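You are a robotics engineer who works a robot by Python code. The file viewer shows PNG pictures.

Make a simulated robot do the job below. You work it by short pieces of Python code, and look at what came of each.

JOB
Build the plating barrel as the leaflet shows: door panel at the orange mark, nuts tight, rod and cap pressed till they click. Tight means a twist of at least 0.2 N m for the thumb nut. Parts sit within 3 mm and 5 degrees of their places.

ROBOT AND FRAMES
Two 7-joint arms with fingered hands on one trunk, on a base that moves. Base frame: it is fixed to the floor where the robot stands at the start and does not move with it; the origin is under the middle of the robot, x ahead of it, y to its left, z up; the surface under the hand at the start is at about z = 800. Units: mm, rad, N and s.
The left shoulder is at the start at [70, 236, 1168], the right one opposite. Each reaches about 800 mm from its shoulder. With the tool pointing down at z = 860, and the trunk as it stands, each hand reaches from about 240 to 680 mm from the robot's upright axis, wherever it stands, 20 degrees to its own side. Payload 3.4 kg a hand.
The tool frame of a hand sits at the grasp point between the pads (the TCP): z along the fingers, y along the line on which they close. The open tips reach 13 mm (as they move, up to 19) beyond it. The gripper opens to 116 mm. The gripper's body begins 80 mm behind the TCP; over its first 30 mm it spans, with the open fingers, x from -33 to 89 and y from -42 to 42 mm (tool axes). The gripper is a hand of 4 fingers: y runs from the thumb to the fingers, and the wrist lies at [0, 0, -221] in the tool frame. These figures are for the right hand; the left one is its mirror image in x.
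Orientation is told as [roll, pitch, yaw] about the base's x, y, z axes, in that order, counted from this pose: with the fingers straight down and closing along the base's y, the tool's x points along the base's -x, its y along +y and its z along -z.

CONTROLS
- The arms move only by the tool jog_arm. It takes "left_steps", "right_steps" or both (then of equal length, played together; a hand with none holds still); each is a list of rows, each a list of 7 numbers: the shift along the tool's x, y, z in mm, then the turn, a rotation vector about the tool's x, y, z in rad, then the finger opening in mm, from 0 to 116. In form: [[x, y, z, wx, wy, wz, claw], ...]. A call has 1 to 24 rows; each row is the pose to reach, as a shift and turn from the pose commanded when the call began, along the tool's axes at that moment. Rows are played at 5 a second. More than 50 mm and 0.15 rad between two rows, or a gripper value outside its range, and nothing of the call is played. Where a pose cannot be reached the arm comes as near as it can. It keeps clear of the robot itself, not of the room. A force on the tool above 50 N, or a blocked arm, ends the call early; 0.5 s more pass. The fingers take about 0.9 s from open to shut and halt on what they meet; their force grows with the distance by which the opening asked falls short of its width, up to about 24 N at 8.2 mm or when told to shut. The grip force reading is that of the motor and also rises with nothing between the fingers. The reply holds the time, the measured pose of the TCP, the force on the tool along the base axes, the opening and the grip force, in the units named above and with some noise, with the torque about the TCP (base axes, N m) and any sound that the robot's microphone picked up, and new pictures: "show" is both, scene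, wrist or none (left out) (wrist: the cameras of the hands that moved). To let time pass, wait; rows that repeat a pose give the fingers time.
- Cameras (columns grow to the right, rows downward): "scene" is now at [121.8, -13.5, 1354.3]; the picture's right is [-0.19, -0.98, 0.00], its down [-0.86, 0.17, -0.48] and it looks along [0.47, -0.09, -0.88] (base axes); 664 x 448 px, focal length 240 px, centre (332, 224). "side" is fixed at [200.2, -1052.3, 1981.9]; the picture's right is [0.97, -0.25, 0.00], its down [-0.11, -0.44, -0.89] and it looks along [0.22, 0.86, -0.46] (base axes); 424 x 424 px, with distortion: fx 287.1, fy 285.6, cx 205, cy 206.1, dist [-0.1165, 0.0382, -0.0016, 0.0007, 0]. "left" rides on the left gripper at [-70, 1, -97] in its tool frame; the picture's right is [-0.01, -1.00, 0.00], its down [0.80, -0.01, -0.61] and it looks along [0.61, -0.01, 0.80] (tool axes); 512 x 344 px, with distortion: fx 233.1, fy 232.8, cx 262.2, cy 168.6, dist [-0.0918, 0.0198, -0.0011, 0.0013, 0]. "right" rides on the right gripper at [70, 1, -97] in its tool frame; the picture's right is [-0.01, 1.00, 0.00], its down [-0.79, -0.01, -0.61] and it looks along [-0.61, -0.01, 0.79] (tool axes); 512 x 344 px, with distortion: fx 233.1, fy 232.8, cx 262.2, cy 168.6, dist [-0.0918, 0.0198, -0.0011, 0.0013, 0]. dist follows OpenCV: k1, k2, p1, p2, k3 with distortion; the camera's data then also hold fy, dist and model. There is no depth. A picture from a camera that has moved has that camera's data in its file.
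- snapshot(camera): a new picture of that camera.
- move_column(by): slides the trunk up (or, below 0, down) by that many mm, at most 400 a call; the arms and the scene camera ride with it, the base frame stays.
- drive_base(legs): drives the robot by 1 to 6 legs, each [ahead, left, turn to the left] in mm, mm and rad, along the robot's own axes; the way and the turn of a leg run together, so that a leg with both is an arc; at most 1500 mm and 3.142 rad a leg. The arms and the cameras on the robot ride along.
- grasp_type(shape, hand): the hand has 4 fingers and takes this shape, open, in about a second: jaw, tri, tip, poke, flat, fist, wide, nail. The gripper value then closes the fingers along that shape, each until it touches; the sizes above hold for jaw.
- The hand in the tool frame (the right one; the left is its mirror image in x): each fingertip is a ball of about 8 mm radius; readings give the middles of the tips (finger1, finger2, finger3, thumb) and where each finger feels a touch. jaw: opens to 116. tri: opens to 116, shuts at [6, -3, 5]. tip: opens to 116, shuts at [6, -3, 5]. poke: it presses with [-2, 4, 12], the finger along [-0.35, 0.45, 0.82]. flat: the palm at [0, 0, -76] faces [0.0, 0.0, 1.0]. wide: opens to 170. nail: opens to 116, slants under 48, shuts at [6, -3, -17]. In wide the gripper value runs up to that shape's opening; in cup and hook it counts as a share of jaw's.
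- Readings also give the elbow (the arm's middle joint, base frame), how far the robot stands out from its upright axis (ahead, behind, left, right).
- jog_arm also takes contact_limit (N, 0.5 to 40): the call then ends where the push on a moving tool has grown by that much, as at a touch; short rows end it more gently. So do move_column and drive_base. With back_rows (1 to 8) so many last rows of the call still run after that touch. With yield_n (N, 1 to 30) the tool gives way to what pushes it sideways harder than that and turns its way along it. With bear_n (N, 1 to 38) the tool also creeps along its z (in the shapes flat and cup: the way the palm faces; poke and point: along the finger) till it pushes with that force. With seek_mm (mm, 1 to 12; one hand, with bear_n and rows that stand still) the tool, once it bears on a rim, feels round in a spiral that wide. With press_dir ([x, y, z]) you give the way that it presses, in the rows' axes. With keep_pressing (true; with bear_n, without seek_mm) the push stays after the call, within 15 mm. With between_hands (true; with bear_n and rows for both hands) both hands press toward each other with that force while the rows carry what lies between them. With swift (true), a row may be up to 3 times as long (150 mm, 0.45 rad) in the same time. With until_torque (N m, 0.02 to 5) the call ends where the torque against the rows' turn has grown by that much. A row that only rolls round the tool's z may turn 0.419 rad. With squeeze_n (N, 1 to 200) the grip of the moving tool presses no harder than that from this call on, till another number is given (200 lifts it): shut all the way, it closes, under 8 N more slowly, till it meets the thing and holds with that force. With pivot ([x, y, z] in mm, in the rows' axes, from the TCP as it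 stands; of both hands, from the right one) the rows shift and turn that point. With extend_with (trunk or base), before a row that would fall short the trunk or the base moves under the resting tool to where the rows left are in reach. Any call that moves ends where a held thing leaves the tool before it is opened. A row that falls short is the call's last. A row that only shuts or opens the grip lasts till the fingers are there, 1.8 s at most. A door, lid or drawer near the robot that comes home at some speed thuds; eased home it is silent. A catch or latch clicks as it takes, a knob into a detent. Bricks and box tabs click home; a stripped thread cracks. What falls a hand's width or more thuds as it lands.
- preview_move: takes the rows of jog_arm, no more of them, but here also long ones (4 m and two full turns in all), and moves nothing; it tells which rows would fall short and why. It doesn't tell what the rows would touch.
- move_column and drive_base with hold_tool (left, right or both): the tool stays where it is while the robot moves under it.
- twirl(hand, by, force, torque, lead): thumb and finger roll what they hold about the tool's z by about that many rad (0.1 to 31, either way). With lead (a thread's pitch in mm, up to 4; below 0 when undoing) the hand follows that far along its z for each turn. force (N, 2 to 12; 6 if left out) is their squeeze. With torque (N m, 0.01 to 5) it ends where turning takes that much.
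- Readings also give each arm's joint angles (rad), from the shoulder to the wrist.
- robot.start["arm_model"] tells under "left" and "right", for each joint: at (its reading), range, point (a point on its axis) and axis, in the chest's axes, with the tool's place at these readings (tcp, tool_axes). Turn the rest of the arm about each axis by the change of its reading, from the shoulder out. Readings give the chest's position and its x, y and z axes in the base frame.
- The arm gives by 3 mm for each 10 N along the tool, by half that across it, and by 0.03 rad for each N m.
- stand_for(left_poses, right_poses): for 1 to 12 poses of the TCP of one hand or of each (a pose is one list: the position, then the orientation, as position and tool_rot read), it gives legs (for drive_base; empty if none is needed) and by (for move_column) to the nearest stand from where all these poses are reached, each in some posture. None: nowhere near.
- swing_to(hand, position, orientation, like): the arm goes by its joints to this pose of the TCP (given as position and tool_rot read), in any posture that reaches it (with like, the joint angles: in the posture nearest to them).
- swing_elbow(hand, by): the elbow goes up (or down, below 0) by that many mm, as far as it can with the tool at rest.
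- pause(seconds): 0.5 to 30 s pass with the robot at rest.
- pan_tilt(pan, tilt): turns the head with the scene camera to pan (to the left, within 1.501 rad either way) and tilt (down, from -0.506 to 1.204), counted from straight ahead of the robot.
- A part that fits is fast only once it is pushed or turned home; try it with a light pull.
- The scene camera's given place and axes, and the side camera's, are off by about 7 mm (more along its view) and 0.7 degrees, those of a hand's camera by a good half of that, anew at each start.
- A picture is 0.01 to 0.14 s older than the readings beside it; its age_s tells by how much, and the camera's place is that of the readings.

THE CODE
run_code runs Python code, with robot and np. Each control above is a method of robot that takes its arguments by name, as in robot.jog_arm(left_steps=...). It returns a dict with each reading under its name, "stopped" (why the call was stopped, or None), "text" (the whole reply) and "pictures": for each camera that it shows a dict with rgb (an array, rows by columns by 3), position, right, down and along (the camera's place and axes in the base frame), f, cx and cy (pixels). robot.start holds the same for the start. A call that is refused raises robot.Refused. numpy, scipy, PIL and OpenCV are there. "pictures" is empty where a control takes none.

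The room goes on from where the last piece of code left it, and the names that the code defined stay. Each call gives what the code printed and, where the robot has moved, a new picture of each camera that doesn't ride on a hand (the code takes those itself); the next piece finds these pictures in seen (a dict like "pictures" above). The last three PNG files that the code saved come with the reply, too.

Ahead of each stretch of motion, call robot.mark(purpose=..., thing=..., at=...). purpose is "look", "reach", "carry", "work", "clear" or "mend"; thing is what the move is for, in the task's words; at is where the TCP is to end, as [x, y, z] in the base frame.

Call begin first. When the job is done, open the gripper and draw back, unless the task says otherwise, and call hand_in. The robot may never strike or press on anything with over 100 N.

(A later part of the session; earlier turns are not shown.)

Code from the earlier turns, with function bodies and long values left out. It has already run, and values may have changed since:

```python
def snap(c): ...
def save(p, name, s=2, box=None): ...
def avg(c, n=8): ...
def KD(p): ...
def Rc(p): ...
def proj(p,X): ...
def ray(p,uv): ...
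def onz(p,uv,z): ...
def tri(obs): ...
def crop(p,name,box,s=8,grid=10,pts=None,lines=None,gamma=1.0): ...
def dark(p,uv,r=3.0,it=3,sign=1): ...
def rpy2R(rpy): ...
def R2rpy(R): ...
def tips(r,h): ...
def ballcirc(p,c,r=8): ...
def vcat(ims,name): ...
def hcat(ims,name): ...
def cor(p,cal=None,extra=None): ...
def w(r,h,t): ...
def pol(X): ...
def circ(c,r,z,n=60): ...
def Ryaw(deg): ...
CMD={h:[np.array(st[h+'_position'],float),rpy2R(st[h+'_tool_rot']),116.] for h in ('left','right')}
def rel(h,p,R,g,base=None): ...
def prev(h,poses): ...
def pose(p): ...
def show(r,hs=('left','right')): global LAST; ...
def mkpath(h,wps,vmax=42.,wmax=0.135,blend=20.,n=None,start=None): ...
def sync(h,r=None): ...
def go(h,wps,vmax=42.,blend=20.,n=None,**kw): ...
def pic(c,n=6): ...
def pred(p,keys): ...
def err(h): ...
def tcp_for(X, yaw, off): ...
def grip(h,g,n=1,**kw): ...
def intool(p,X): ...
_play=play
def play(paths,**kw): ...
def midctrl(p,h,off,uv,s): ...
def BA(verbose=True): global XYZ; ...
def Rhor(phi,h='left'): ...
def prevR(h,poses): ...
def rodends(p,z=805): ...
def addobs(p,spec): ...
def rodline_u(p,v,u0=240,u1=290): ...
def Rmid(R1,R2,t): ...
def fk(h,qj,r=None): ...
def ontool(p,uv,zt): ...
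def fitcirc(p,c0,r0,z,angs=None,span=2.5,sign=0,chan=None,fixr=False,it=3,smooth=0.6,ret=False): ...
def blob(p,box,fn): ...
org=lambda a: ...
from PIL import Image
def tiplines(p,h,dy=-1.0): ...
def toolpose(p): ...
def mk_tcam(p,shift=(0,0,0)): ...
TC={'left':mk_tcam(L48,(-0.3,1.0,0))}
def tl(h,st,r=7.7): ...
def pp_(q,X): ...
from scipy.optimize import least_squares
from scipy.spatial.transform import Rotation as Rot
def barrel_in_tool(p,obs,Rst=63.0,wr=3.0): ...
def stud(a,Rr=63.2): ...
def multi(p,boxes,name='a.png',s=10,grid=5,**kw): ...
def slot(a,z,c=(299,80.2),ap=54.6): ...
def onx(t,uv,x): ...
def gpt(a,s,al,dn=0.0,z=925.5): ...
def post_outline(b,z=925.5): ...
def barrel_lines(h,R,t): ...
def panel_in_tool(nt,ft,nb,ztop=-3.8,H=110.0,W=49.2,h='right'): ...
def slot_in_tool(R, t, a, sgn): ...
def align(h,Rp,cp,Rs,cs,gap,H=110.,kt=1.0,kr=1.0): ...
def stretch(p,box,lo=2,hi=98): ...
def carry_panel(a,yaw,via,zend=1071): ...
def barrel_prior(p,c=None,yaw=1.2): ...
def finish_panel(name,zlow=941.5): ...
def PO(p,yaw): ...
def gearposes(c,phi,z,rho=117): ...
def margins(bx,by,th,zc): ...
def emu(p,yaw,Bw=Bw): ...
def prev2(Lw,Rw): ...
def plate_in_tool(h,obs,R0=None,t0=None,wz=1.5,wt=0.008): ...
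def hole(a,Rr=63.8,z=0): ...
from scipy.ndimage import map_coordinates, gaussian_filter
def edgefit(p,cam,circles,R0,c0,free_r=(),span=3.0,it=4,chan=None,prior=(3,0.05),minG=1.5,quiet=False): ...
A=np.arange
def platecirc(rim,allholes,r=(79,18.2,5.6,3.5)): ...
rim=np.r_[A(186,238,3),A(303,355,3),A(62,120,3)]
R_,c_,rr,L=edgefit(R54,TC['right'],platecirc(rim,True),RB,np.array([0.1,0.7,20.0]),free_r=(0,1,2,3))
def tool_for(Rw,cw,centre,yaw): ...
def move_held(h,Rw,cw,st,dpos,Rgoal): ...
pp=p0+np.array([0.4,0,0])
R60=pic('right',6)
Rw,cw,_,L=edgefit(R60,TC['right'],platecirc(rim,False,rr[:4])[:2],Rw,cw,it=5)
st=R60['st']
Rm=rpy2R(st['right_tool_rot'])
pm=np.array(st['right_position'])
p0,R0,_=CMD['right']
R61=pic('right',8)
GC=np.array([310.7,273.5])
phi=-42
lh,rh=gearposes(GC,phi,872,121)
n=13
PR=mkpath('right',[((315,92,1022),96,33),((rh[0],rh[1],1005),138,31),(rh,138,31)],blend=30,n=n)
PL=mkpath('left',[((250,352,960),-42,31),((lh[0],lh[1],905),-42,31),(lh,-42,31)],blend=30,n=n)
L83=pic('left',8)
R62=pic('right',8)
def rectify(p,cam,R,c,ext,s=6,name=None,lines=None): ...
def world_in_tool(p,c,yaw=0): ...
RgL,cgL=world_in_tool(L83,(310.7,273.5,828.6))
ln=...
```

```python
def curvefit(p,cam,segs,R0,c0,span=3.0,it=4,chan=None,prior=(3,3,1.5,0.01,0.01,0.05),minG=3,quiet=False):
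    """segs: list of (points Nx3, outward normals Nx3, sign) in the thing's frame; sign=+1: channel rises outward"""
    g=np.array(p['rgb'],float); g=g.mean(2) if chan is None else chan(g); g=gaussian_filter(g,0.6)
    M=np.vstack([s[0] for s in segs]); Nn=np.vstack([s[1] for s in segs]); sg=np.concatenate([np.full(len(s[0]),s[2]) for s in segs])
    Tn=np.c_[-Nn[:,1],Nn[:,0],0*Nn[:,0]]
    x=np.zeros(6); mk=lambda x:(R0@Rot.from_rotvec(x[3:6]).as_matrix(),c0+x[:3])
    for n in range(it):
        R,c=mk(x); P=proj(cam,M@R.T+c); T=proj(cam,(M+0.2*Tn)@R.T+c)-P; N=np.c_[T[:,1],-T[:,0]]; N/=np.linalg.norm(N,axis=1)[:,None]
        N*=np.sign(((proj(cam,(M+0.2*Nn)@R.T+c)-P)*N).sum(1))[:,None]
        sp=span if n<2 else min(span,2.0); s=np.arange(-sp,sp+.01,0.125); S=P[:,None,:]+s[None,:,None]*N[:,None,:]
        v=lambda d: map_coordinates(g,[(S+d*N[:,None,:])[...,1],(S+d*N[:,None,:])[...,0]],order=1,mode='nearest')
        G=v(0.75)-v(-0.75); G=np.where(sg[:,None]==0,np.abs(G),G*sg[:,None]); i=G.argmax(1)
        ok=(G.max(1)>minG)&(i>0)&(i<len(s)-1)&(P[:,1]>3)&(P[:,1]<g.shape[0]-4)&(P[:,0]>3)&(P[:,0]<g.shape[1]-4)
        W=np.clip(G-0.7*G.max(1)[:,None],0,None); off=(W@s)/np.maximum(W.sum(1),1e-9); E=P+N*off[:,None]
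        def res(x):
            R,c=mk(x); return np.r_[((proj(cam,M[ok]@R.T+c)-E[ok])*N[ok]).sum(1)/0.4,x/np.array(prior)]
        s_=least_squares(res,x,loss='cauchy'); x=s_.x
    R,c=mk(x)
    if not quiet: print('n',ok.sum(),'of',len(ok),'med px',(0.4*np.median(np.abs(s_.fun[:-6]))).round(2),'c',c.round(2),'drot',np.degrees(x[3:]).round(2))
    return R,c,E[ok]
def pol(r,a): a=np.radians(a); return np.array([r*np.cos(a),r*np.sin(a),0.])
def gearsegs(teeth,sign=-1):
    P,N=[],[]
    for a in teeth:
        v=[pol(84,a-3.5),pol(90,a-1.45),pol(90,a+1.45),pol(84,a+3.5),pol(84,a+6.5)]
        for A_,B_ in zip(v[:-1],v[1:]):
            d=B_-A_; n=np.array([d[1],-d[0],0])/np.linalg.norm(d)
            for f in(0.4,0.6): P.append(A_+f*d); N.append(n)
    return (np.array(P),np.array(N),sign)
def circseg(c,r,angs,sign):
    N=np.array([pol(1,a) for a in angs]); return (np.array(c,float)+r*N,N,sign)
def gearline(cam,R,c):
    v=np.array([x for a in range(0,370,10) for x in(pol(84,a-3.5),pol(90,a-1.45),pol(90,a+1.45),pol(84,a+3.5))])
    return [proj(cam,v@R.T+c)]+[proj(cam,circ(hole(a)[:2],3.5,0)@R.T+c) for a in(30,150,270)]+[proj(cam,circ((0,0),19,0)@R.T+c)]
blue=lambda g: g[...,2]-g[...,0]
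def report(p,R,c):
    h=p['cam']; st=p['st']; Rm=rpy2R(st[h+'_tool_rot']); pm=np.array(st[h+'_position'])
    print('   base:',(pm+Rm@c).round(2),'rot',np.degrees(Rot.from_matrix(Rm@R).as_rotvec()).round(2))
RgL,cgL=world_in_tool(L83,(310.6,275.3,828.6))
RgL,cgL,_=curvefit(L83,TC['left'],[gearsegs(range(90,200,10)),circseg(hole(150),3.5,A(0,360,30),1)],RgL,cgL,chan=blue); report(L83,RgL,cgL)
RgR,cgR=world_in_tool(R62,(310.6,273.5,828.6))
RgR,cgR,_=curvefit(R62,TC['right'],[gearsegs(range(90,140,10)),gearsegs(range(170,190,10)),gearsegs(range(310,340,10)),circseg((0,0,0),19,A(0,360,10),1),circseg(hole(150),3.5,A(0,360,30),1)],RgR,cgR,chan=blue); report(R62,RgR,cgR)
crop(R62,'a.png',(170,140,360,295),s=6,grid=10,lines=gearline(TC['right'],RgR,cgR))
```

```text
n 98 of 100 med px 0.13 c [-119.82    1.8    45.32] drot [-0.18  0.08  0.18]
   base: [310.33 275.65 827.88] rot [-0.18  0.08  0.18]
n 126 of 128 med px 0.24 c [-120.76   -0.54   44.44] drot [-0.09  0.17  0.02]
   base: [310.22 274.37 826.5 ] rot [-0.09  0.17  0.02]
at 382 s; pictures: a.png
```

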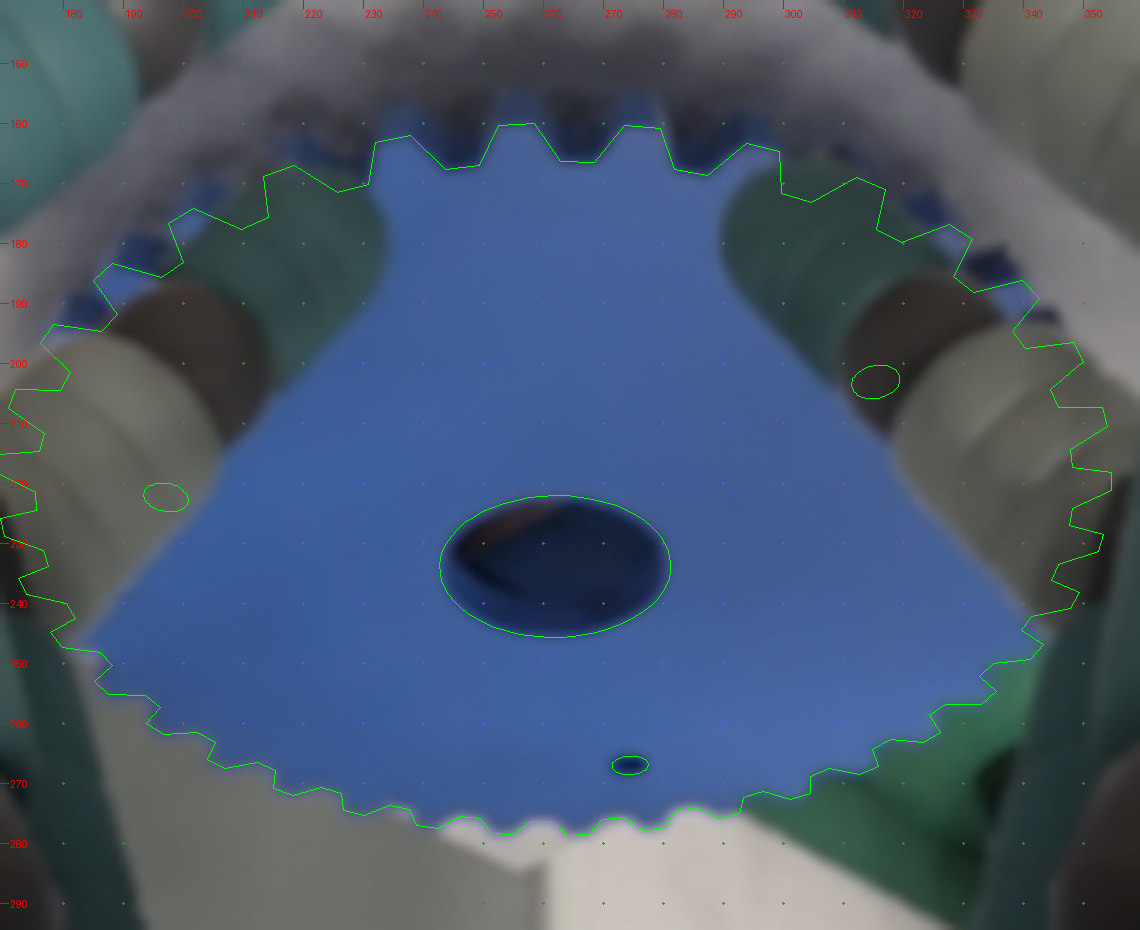

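```python
def goal_from(h,Rg,cg,pos,yaw):
    p0,R0,_=CMD[h]
    pg=p0+R0@(Rg@np.array(pos,float)+cg); Rn=R0@Rg@Ryaw(yaw)
    y=np.degrees(R2rpy(Rn))[2]
    return pg,y
pl,yl=goal_from('left',RgL,cgL,pol(118,140)+[0,0,-3.0],-40)
pr,yr=goal_from('right',RgR,cgR,pol(118,-40)+[0,0,-2.5],140)
print(pl,yl,pr,yr,CMD['left'][0],CMD['right'][0])
def desc(p,y,g,zs): return [(np.r_[p[:2],p[2]+dz],Ryaw(y),g) for dz in zs]
zs=(36,22,10,3,0)
r=play({'left':desc(pl,yl,29.5,zs),'right':desc(pr,yr,29.5,zs)},contact_limit=None) if False else play({'left':desc(pl,yl,29.5,zs),'right':desc(pr,yr,29.5,zs)})
L84=pic('left',6); R63=pic('right',6)
RgL,cgL=world_in_tool(L84,(310.3,275.6,827.9),0.15)
RgL,cgL,_=curvefit(L84,TC['left'],[gearsegs(list(range(100,120,10))+[140]+list(range(160,190,10))),circseg(hole(150),3.5,A(0,360,30),1)],RgL,cgL,chan=blue,span=4); report(L84,RgL,cgL)
RgR,cgR=world_in_tool(R63,(310.2,274.4,826.5),0.05)
RgR,cgR,_=curvefit(R63,TC['right'],[gearsegs(range(110,170,10)),gearsegs([320]),circseg((0,0,0),18.7,A(0,360,10),1)],RgR,cgR,chan=blue,span=4); report(R63,RgR,cgR)
crop(L84,'a.png',(130,0,400,200),s=4,grid=20,lines=gearline(TC['left'],RgL,cgL))
crop(R63,'b.png',(130,130,400,310),s=4,grid=20,lines=gearline(TC['right'],RgR,cgR))
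```

```text
[220.48 351.28 823.57] -39.882875987039355 [402.23 198.6  825.17] 140.4504428246249 [220.78 354.46 872.  ] [400.62 192.54 872.  ]
t 383.6 stopped: None
  left pos [220.6, 351.3, 822.7] rpy [ -0.06   0.06 -39.82] F [-0.1, 0.1, -0.2] T [0.01, -0.02, 0.01] w 28.8 gf 0.0 
    tips [[-19.0, 22.9, 4.8], [19.2, 23.9, 5.1], [18.4, -22.8, 5.4], [-19.5, -21.1, 4.8]] 
    q [1.108, 0.672, -1.847, 1.833, -2.114, 1.154, -1.117] elb [83.5, 590.3, 1180.5]
  right pos [403.9, 199.4, 825.9] rpy [  0.57  -0.17 140.09] F [-0.4, -0.4, 1.1] T [-0.01, 0.01, 0.03] w 29.5 gf 0.0 
    tips [[18.6, 22.9, 5.1], [-19.6, 22.5, 4.4], [-18.9, -22.6, 4.6], [18.8, -22.6, 5.4]] 
    q [1.216, 0.14, -1.862, 0.953, -1.679, 1.101, 0.197] elb [247.5, -22.2, 1189.7]
  + left joints allow a turn about the tool's z of : [2.094, -4.712]
n 58 of 60 med px 0.19 c [-118.41   -0.73   -3.27] drot [-0.07  0.14  0.09]
   base: [311.08 274.91 825.85] rot [-0.07  0.14  0.24]
n 44 of 92 med px 0.23 c [-120.19    1.29    0.15] drot [ 0.28  0.31 -0.11]
   base: [310.88 275.52 826.13] rot [ 0.28  0.31 -0.06]
at 384 s; pictures: scene, side, a.png, b.png
```

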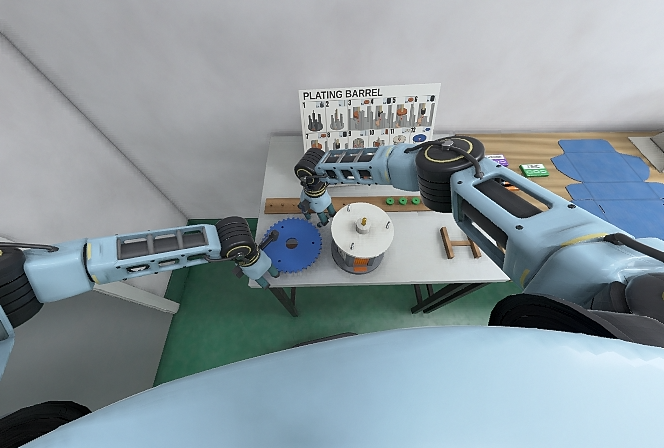

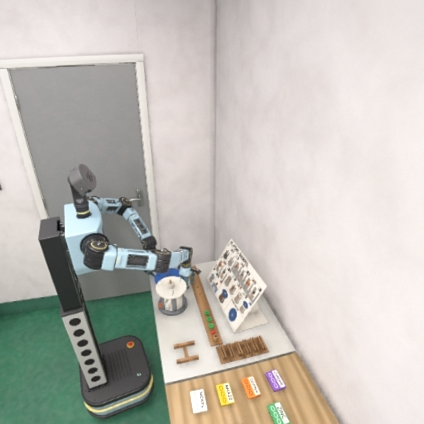

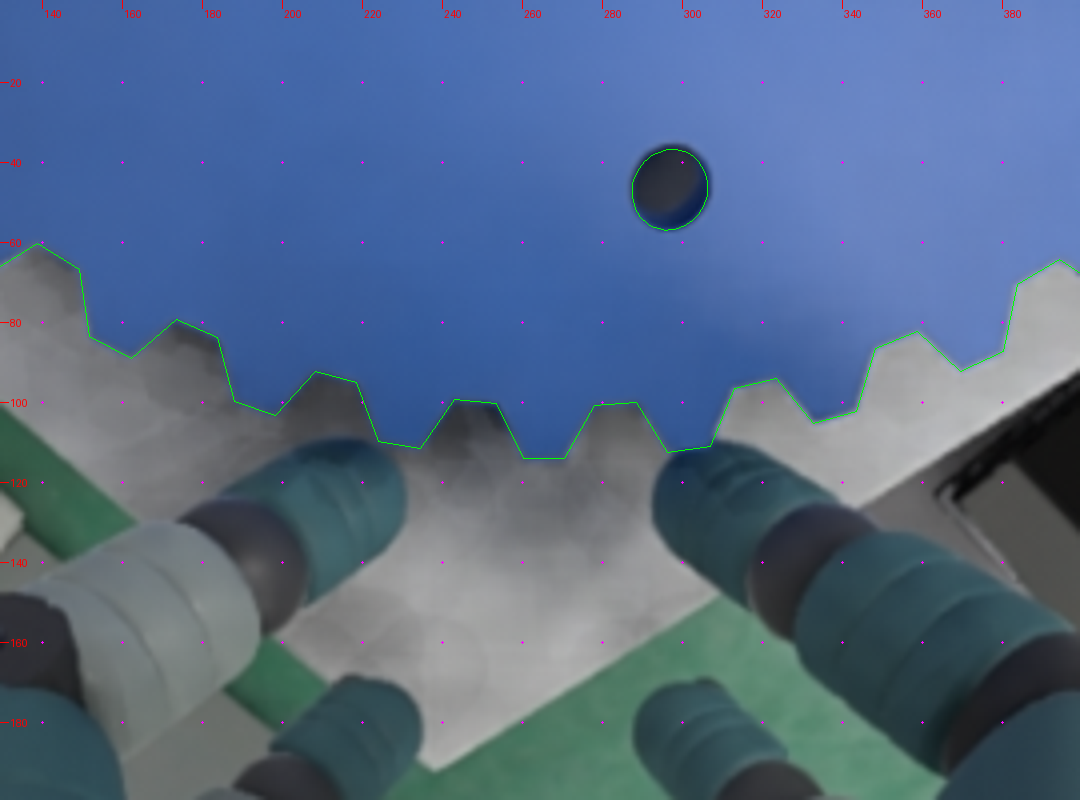

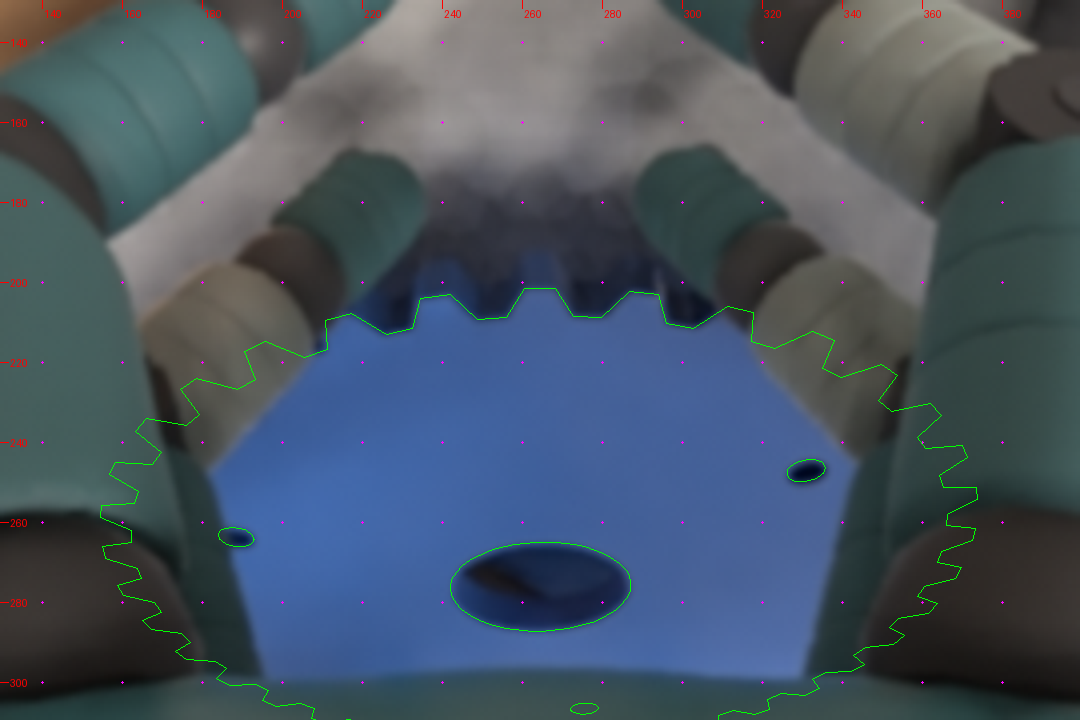

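```python
import inspect
L85=pic('left'); R64=pic('right'); S=pic('scene')
crop(L85,'a.png',(0,0,512,344),2,0,lines=None)
crop(R64,'b.png',(0,0,512,344),2,0)
crop(S,'c.png',(0,0,664,448),2,0)
```

```text
at 384 s; pictures: a.png, b.png, c.png
```

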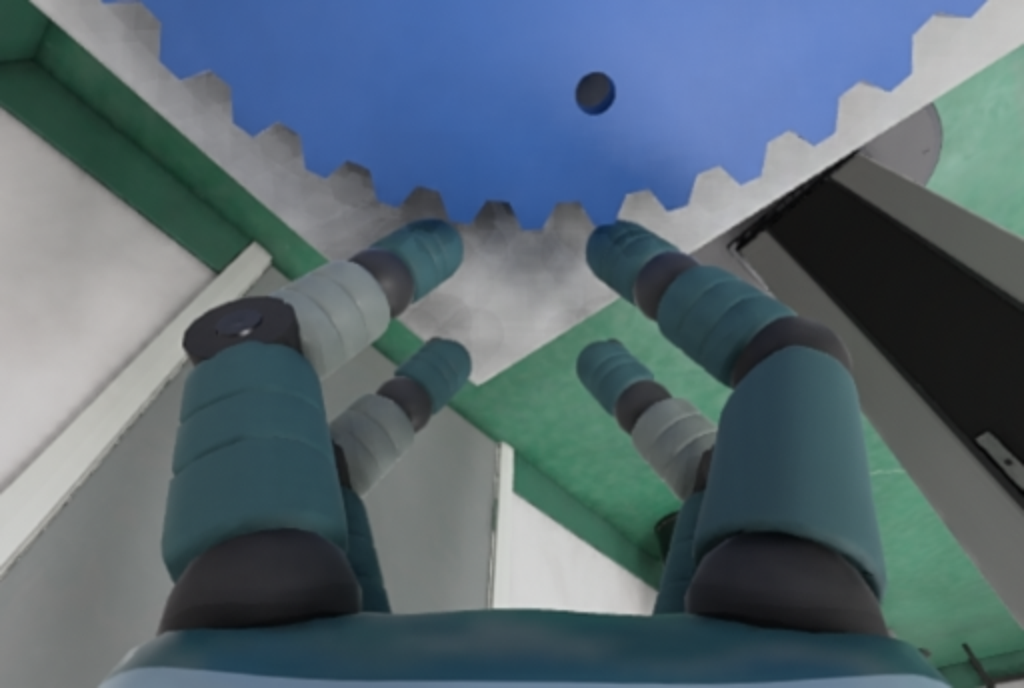

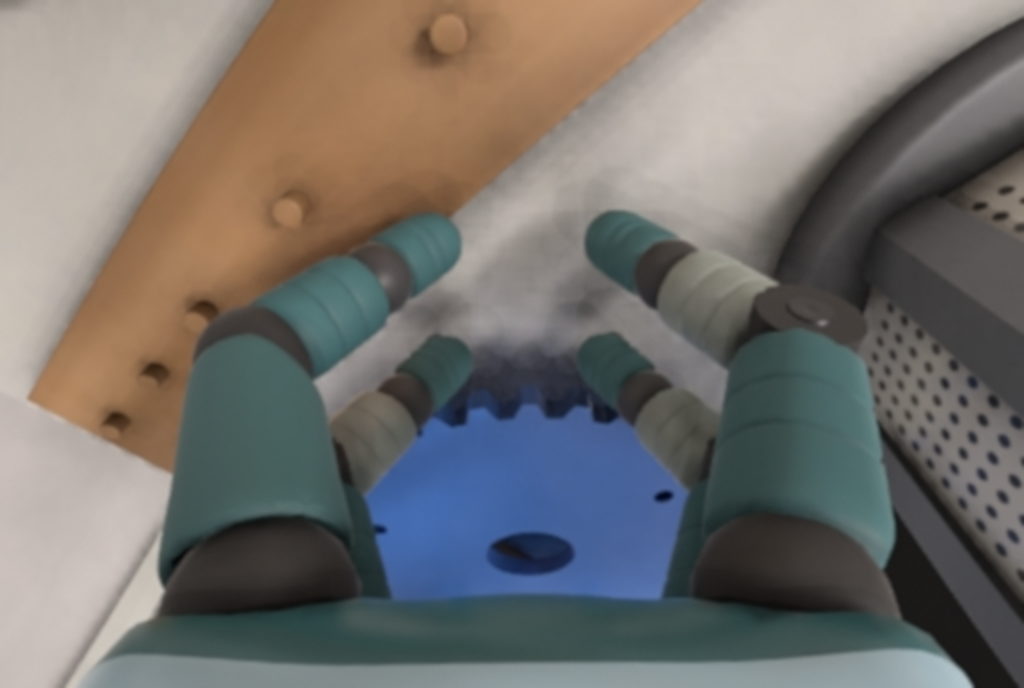

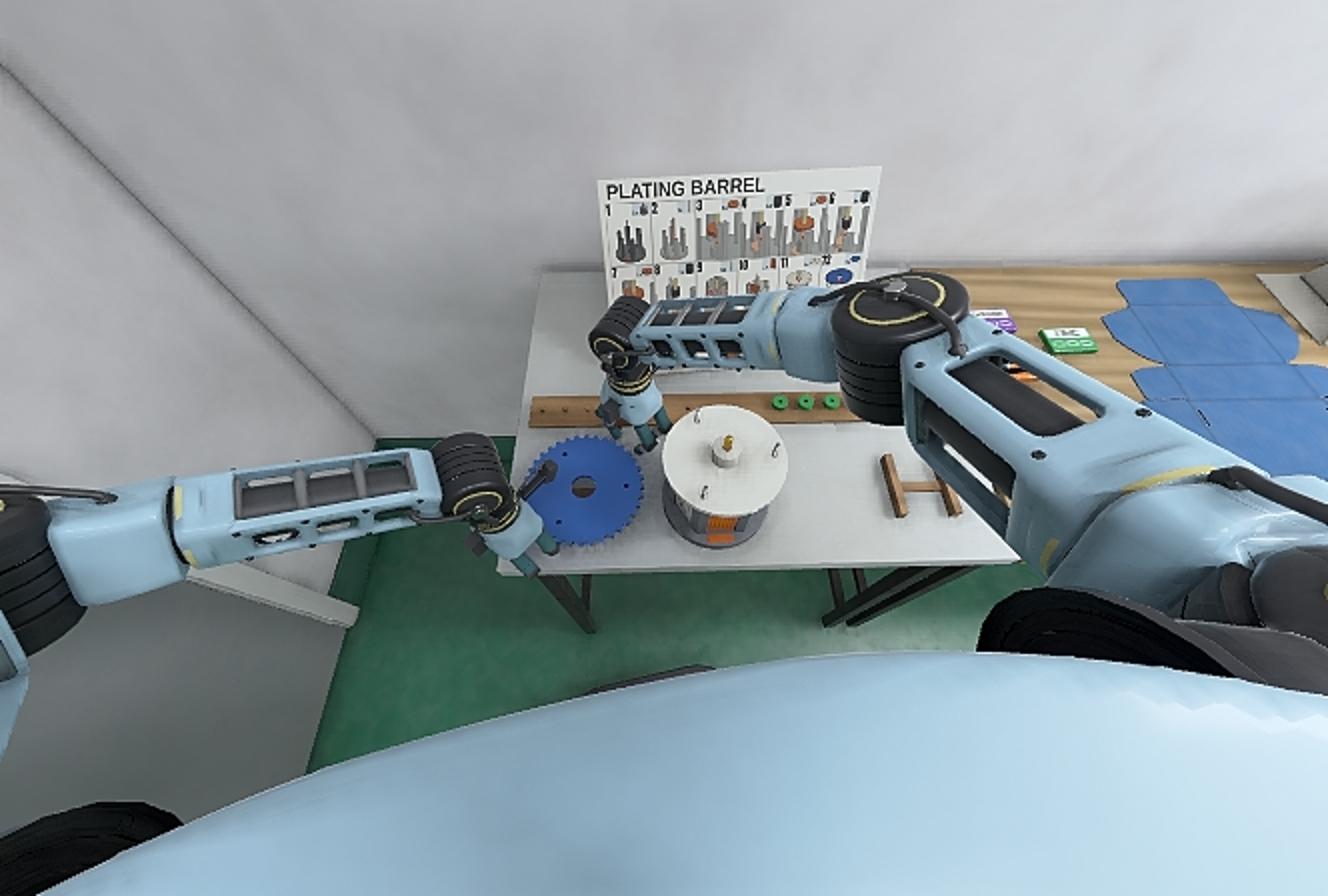

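```python
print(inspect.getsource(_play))
import re
blue=globals().get('blue'); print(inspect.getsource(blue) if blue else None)
print(cgL,np.degrees(Rot.from_matrix(CMD['left'][1]@RgL).as_rotvec()),cgR,np.degrees(Rot.from_matrix(CMD['right'][1]@RgR).as_rotvec()))
RgL,cgL,E=curvefit(L85,TC['left'],[gearsegs(range(90,200,10)),circseg(hole(150),3.5,A(0,360,20),-1*-1)],RgL,cgL,chan=blue) if False else curvefit(L85,TC['left'],[gearsegs(range(90,200,10))],RgL,cgL,chan=blue)
report(L85,RgL,cgL)
crop(L85,'a.png',(0,0,512,200),3,0,lines=gearline(TC['left'],RgL,cgL))
crop(R64,'b.png',(160,150,360,320),6,0,lines=gearline(TC['right'],RgR,cgR))
```

```text
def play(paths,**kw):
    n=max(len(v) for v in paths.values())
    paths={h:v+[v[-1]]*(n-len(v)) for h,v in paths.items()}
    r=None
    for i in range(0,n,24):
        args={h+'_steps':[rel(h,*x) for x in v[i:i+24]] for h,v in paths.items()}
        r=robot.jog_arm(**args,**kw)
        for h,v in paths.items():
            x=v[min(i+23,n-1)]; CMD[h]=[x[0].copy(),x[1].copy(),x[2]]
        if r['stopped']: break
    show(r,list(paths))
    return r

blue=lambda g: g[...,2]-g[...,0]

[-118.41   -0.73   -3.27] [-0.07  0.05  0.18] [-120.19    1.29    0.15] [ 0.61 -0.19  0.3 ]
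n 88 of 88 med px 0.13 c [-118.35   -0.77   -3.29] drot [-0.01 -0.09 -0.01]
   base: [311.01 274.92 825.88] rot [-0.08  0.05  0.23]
at 384 s; pictures: a.png, b.png
```

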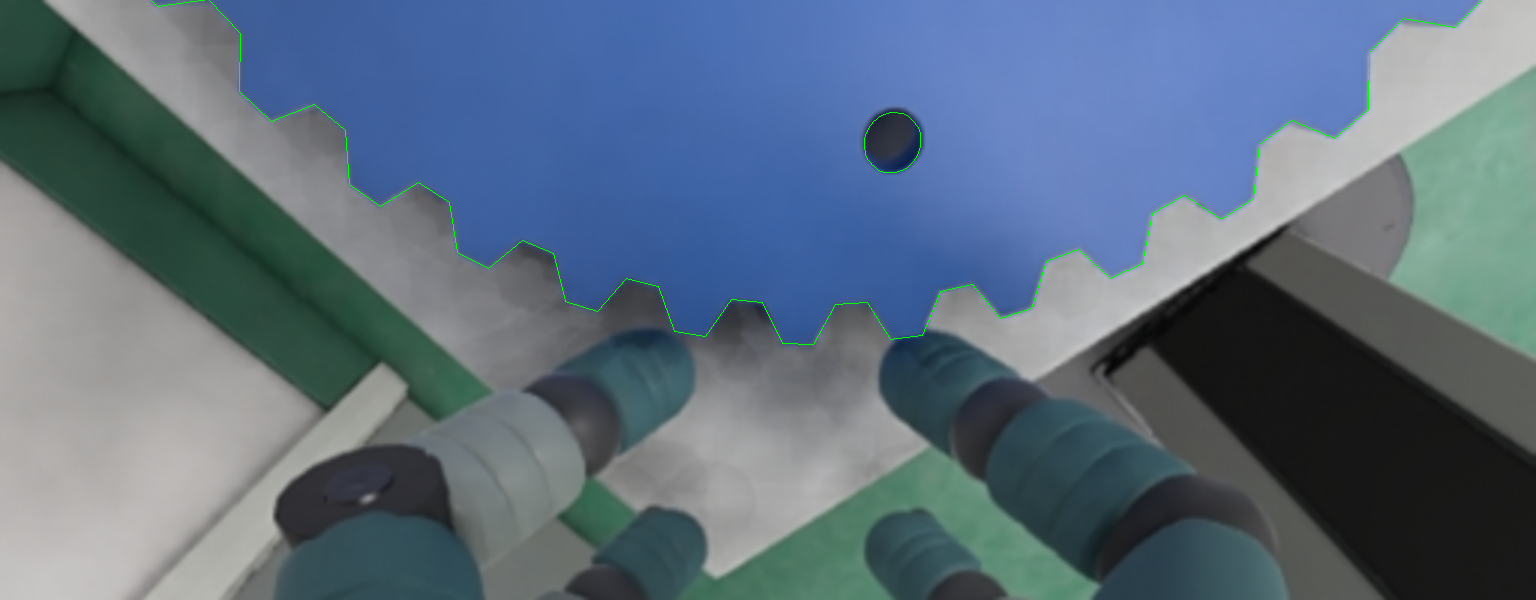

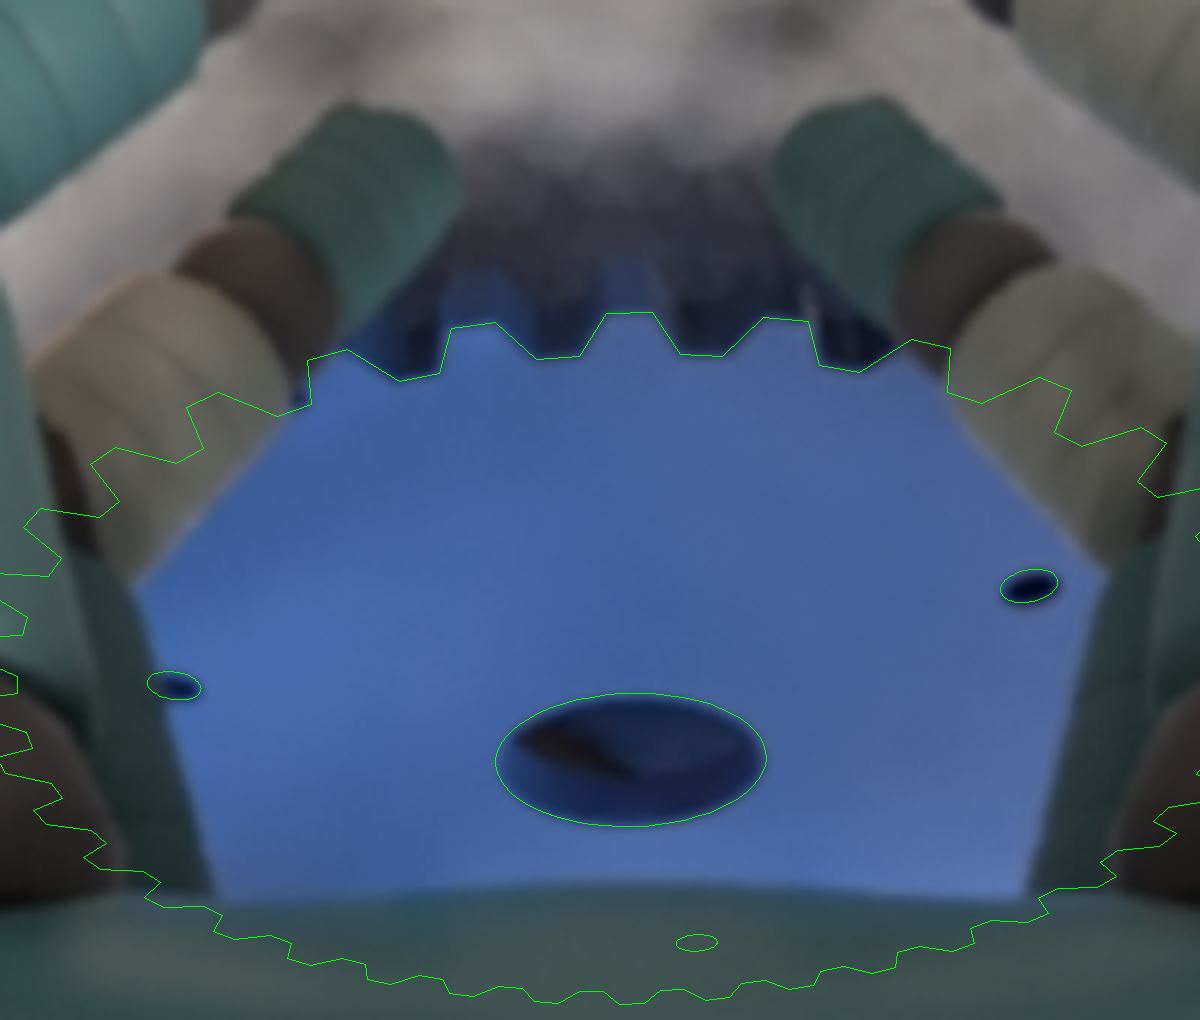

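```python
pL=CMD['left'][0]+CMD['left'][1]@np.array([cgL[0]+113.3,cgL[1],-0.3])
pR=CMD['right'][0]+CMD['right'][1]@np.array([cgR[0]+113.3,cgR[1],2.0])
print(pL,pR)
robot.mark(purpose='reach',thing='blue gear',at=[float(x) for x in pR])
PL=mkpath('left',[(pL,None,None)],vmax=3,n=4); PR=mkpath('right',[(pR,None,None)],vmax=3,n=4)
r=play({'left':PL,'right':PR})
L86=pic('left'); R65=pic('right')
RgL,cgL,E=curvefit(L86,TC['left'],[gearsegs([90,100,110,140,170,180,190])],RgL,np.array([-113.5,0,-3.1]),chan=blue); report(L86,RgL,cgL)
crop(L86,'a.png',(0,0,512,200),3,0,lines=gearline(TC['left'],RgL,cgL))
crop(R65,'b.png',(160,150,360,320),6,0,lines=gearline(TC['right'],RgR,np.array([-113.3,0,-1.85])))
```

```text
[223.86 347.45 823.87] [396.1  201.99 823.17]
t 384.7 stopped: None
  left pos [223.0, 348.3, 822.9] rpy [ -0.06  -0.06 -39.82] F [0.0, -0.4, 0.0] T [0.01, -0.02, 0.01] w 28.8 gf 0.1 
    tips [[-19.0, 22.9, 4.8], [19.2, 23.9, 5.1], [18.4, -22.8, 5.4], [-19.5, -21.1, 4.8]] 
    q [1.107, 0.653, -1.843, 1.817, -2.108, 1.157, -1.117] elb [88.0, 586.5, 1179.3]
  right pos [395.5, 202.7, 823.2] rpy [  0.46  -0.06 140.09] F [0.6, -0.7, 0.1] T [0.03, -0.01, 0.02] w 29.5 gf 0.0 
    tips [[18.6, 22.9, 5.1], [-19.6, 22.5, 4.4], [-18.9, -22.6, 4.6], [18.8, -22.6, 5.4]] 
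    q [1.215, 0.143, -1.871, 0.981, -1.691, 1.096, 0.229] elb [250.2, -22.8, 1188.6]
  + left joints allow a turn about the tool's z of : [2.094, -4.712]
n 56 of 56 med px 0.17 c [-112.89    0.36   -3.48] drot [0.03 0.   0.04]
   base: [309.93 276.29 826.49] rot [-0.12 -0.04  0.28]
at 385 s; pictures: scene, side, a.png, b.png
```

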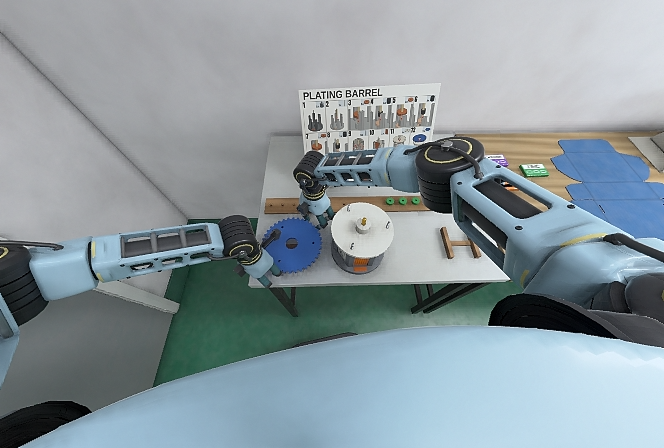

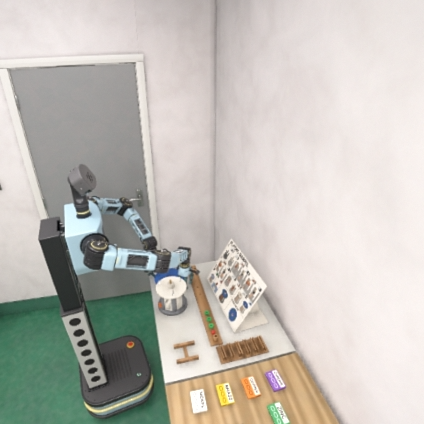

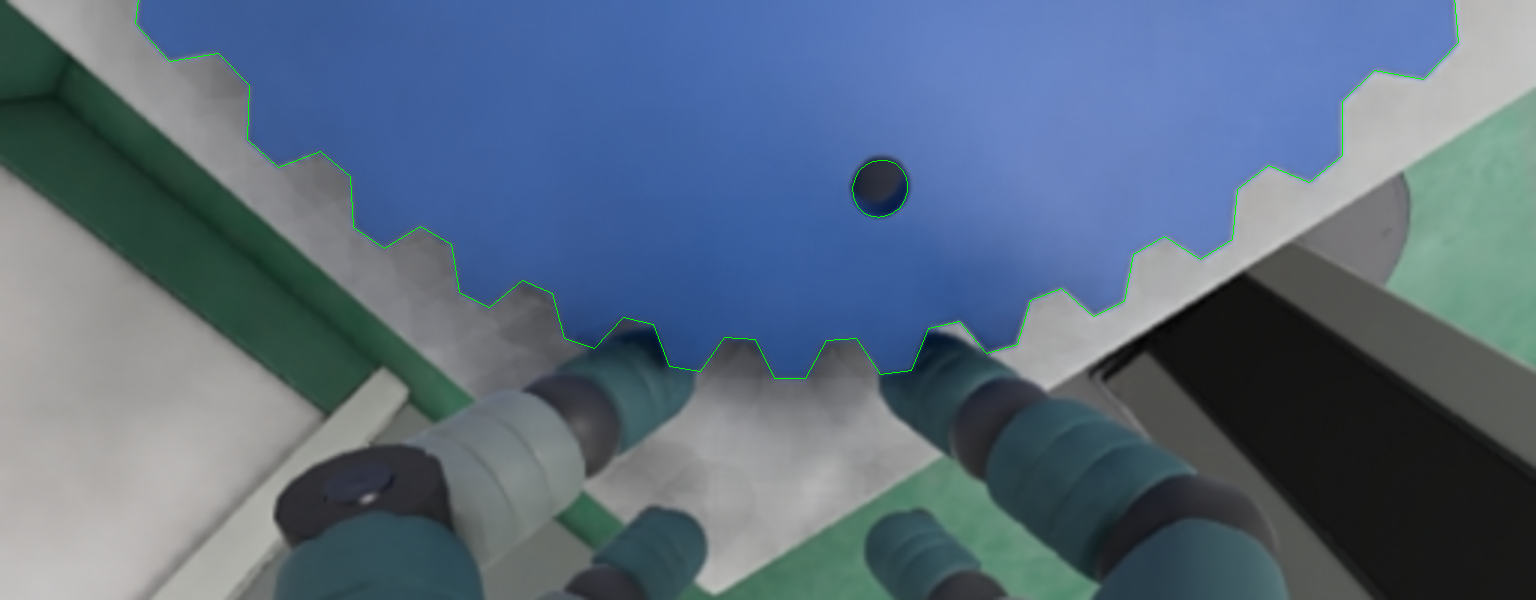

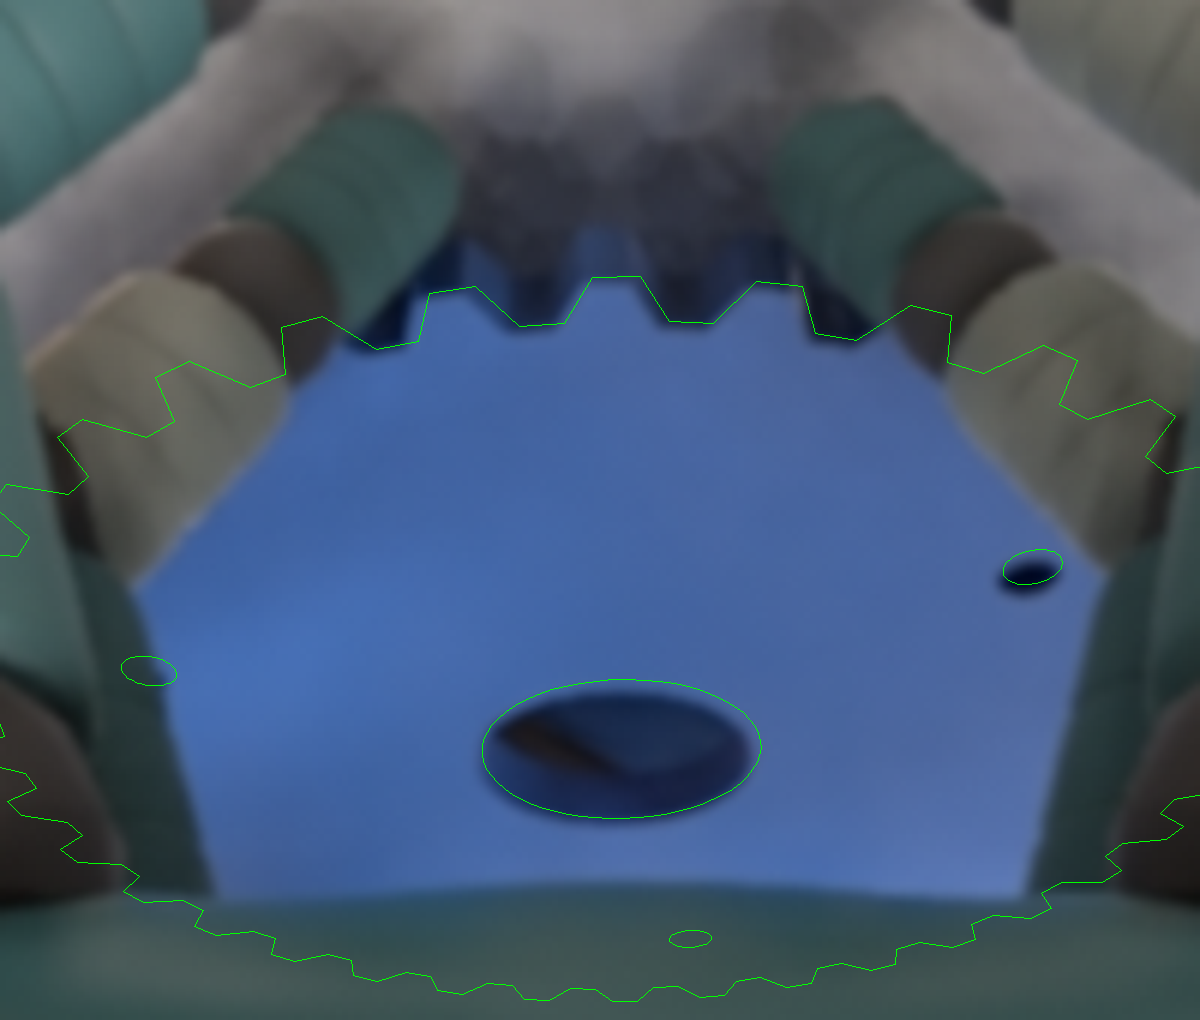

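```python
robot.mark(purpose='carry',thing='blue gear',at=[385.,7.,938.])
row=[0,0,0,0,0,0,29.5]
r=robot.jog_arm(left_steps=[row]*4,right_steps=[row]*4,between_hands=True,bear_n=12,pivot=[-113,0,2])
show(r); print(r['text'][:600])
L87=pic('left'); R66=pic('right')
RgL,cgL,E=curvefit(L87,TC['left'],[gearsegs([90,100,110,140,170,180,190])],RgL,cgL,chan=blue); report(L87,RgL,cgL)
crop(L87,'a.png',(0,0,512,200),3,0,lines=gearline(TC['left'],RgL,cgL))
crop(R66,'b.png',(160,150,360,320),6,0,lines=gearline(TC['right'],RgR,np.array([-113.3,0,-1.85])))
```

```text
t 386.1 stopped: None
  left pos [227.6, 344.6, 823.0] rpy [ -0.06   0.23 -39.76] F [-9.9, 8.4, 1.5] T [0.0, 0.0, 0.0] w 31.1 gf 0.0 
    tips [[-19.0, 22.9, 4.8], [19.2, 23.9, 5.1], [18.4, -22.8, 5.4], [-18.1, -23.8, 3.7]] 
    q [1.108, 0.634, -1.838, 1.794, -2.096, 1.164, -1.122] elb [88.2, 581.6, 1177.3]
  right pos [392.7, 204.5, 823.5] rpy [  0.06   0.29 140.15] F [8.8, -8.2, 1.1] T [0.01, 0.02, -0.1] w 29.3 gf 0.1 
    tips [[18.6, 22.9, 5.1], [-19.5, 23.3, 4.7], [-18.9, -22.6, 4.6], [18.8, -22.6, 5.4]] 
    q [1.216, 0.143, -1.874, 0.998, -1.705, 1.091, 0.251] elb [248.0, -22.0, 1188.7]
  + left_mean force : [-6.43, 5.49, 0.99]
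  + left_touch : [[-23.9, 21.1, 3.1], None, None, [-23.9, -22.5, 2.4]]
  + right_mean force : [6.47, -5.26, 0.31]
  + left joints allow a turn about the tool's z of : [2.094, -4.712]
time: 386.1
left_position: [227.6, 344.6, 823.0]
left_tool_rot: [-0.001, 0.004, -0.694]
left_ft_force: [-9.9, 8.4, 1.5]
left_mean force: [-6.43, 5.49, 0.99]
left_wrist_torque: [0.0, 0.0, 0.0]
left_gripper_width: 31.1
left_grasp_force: 0.0
left_shape: jaw
left_fingertips: [[-19.0, 22.9, 4.8], [19.2, 23.9, 5.1], [18.4, -22.8, 5.4], [-18.1, -23.8, 3.7]]
left_touch: [[-23.9, 21.1, 3.1], -, -, [-23.9, -22.5, 2.4]]
left_joint angles: [1.108, 0.634, -1.838, 1.794, -2.096, 1.164, -1.122]
left_elbow: [88.2, 581.6, 1177.3]
right_position: [392.7, 204.5, 823.5]
right_tool_rot: [0.001, 0.005, 2.446]
right
n 31 of 56 med px 0.34 c [-111.08   -3.23   -2.67] drot [ 1.59  1.08 -2.01]
   base: [310.94 271.07 825.22] rot [ 1.64  1.27 -1.68]
at 386 s; pictures: scene, side, a.png, b.png
```

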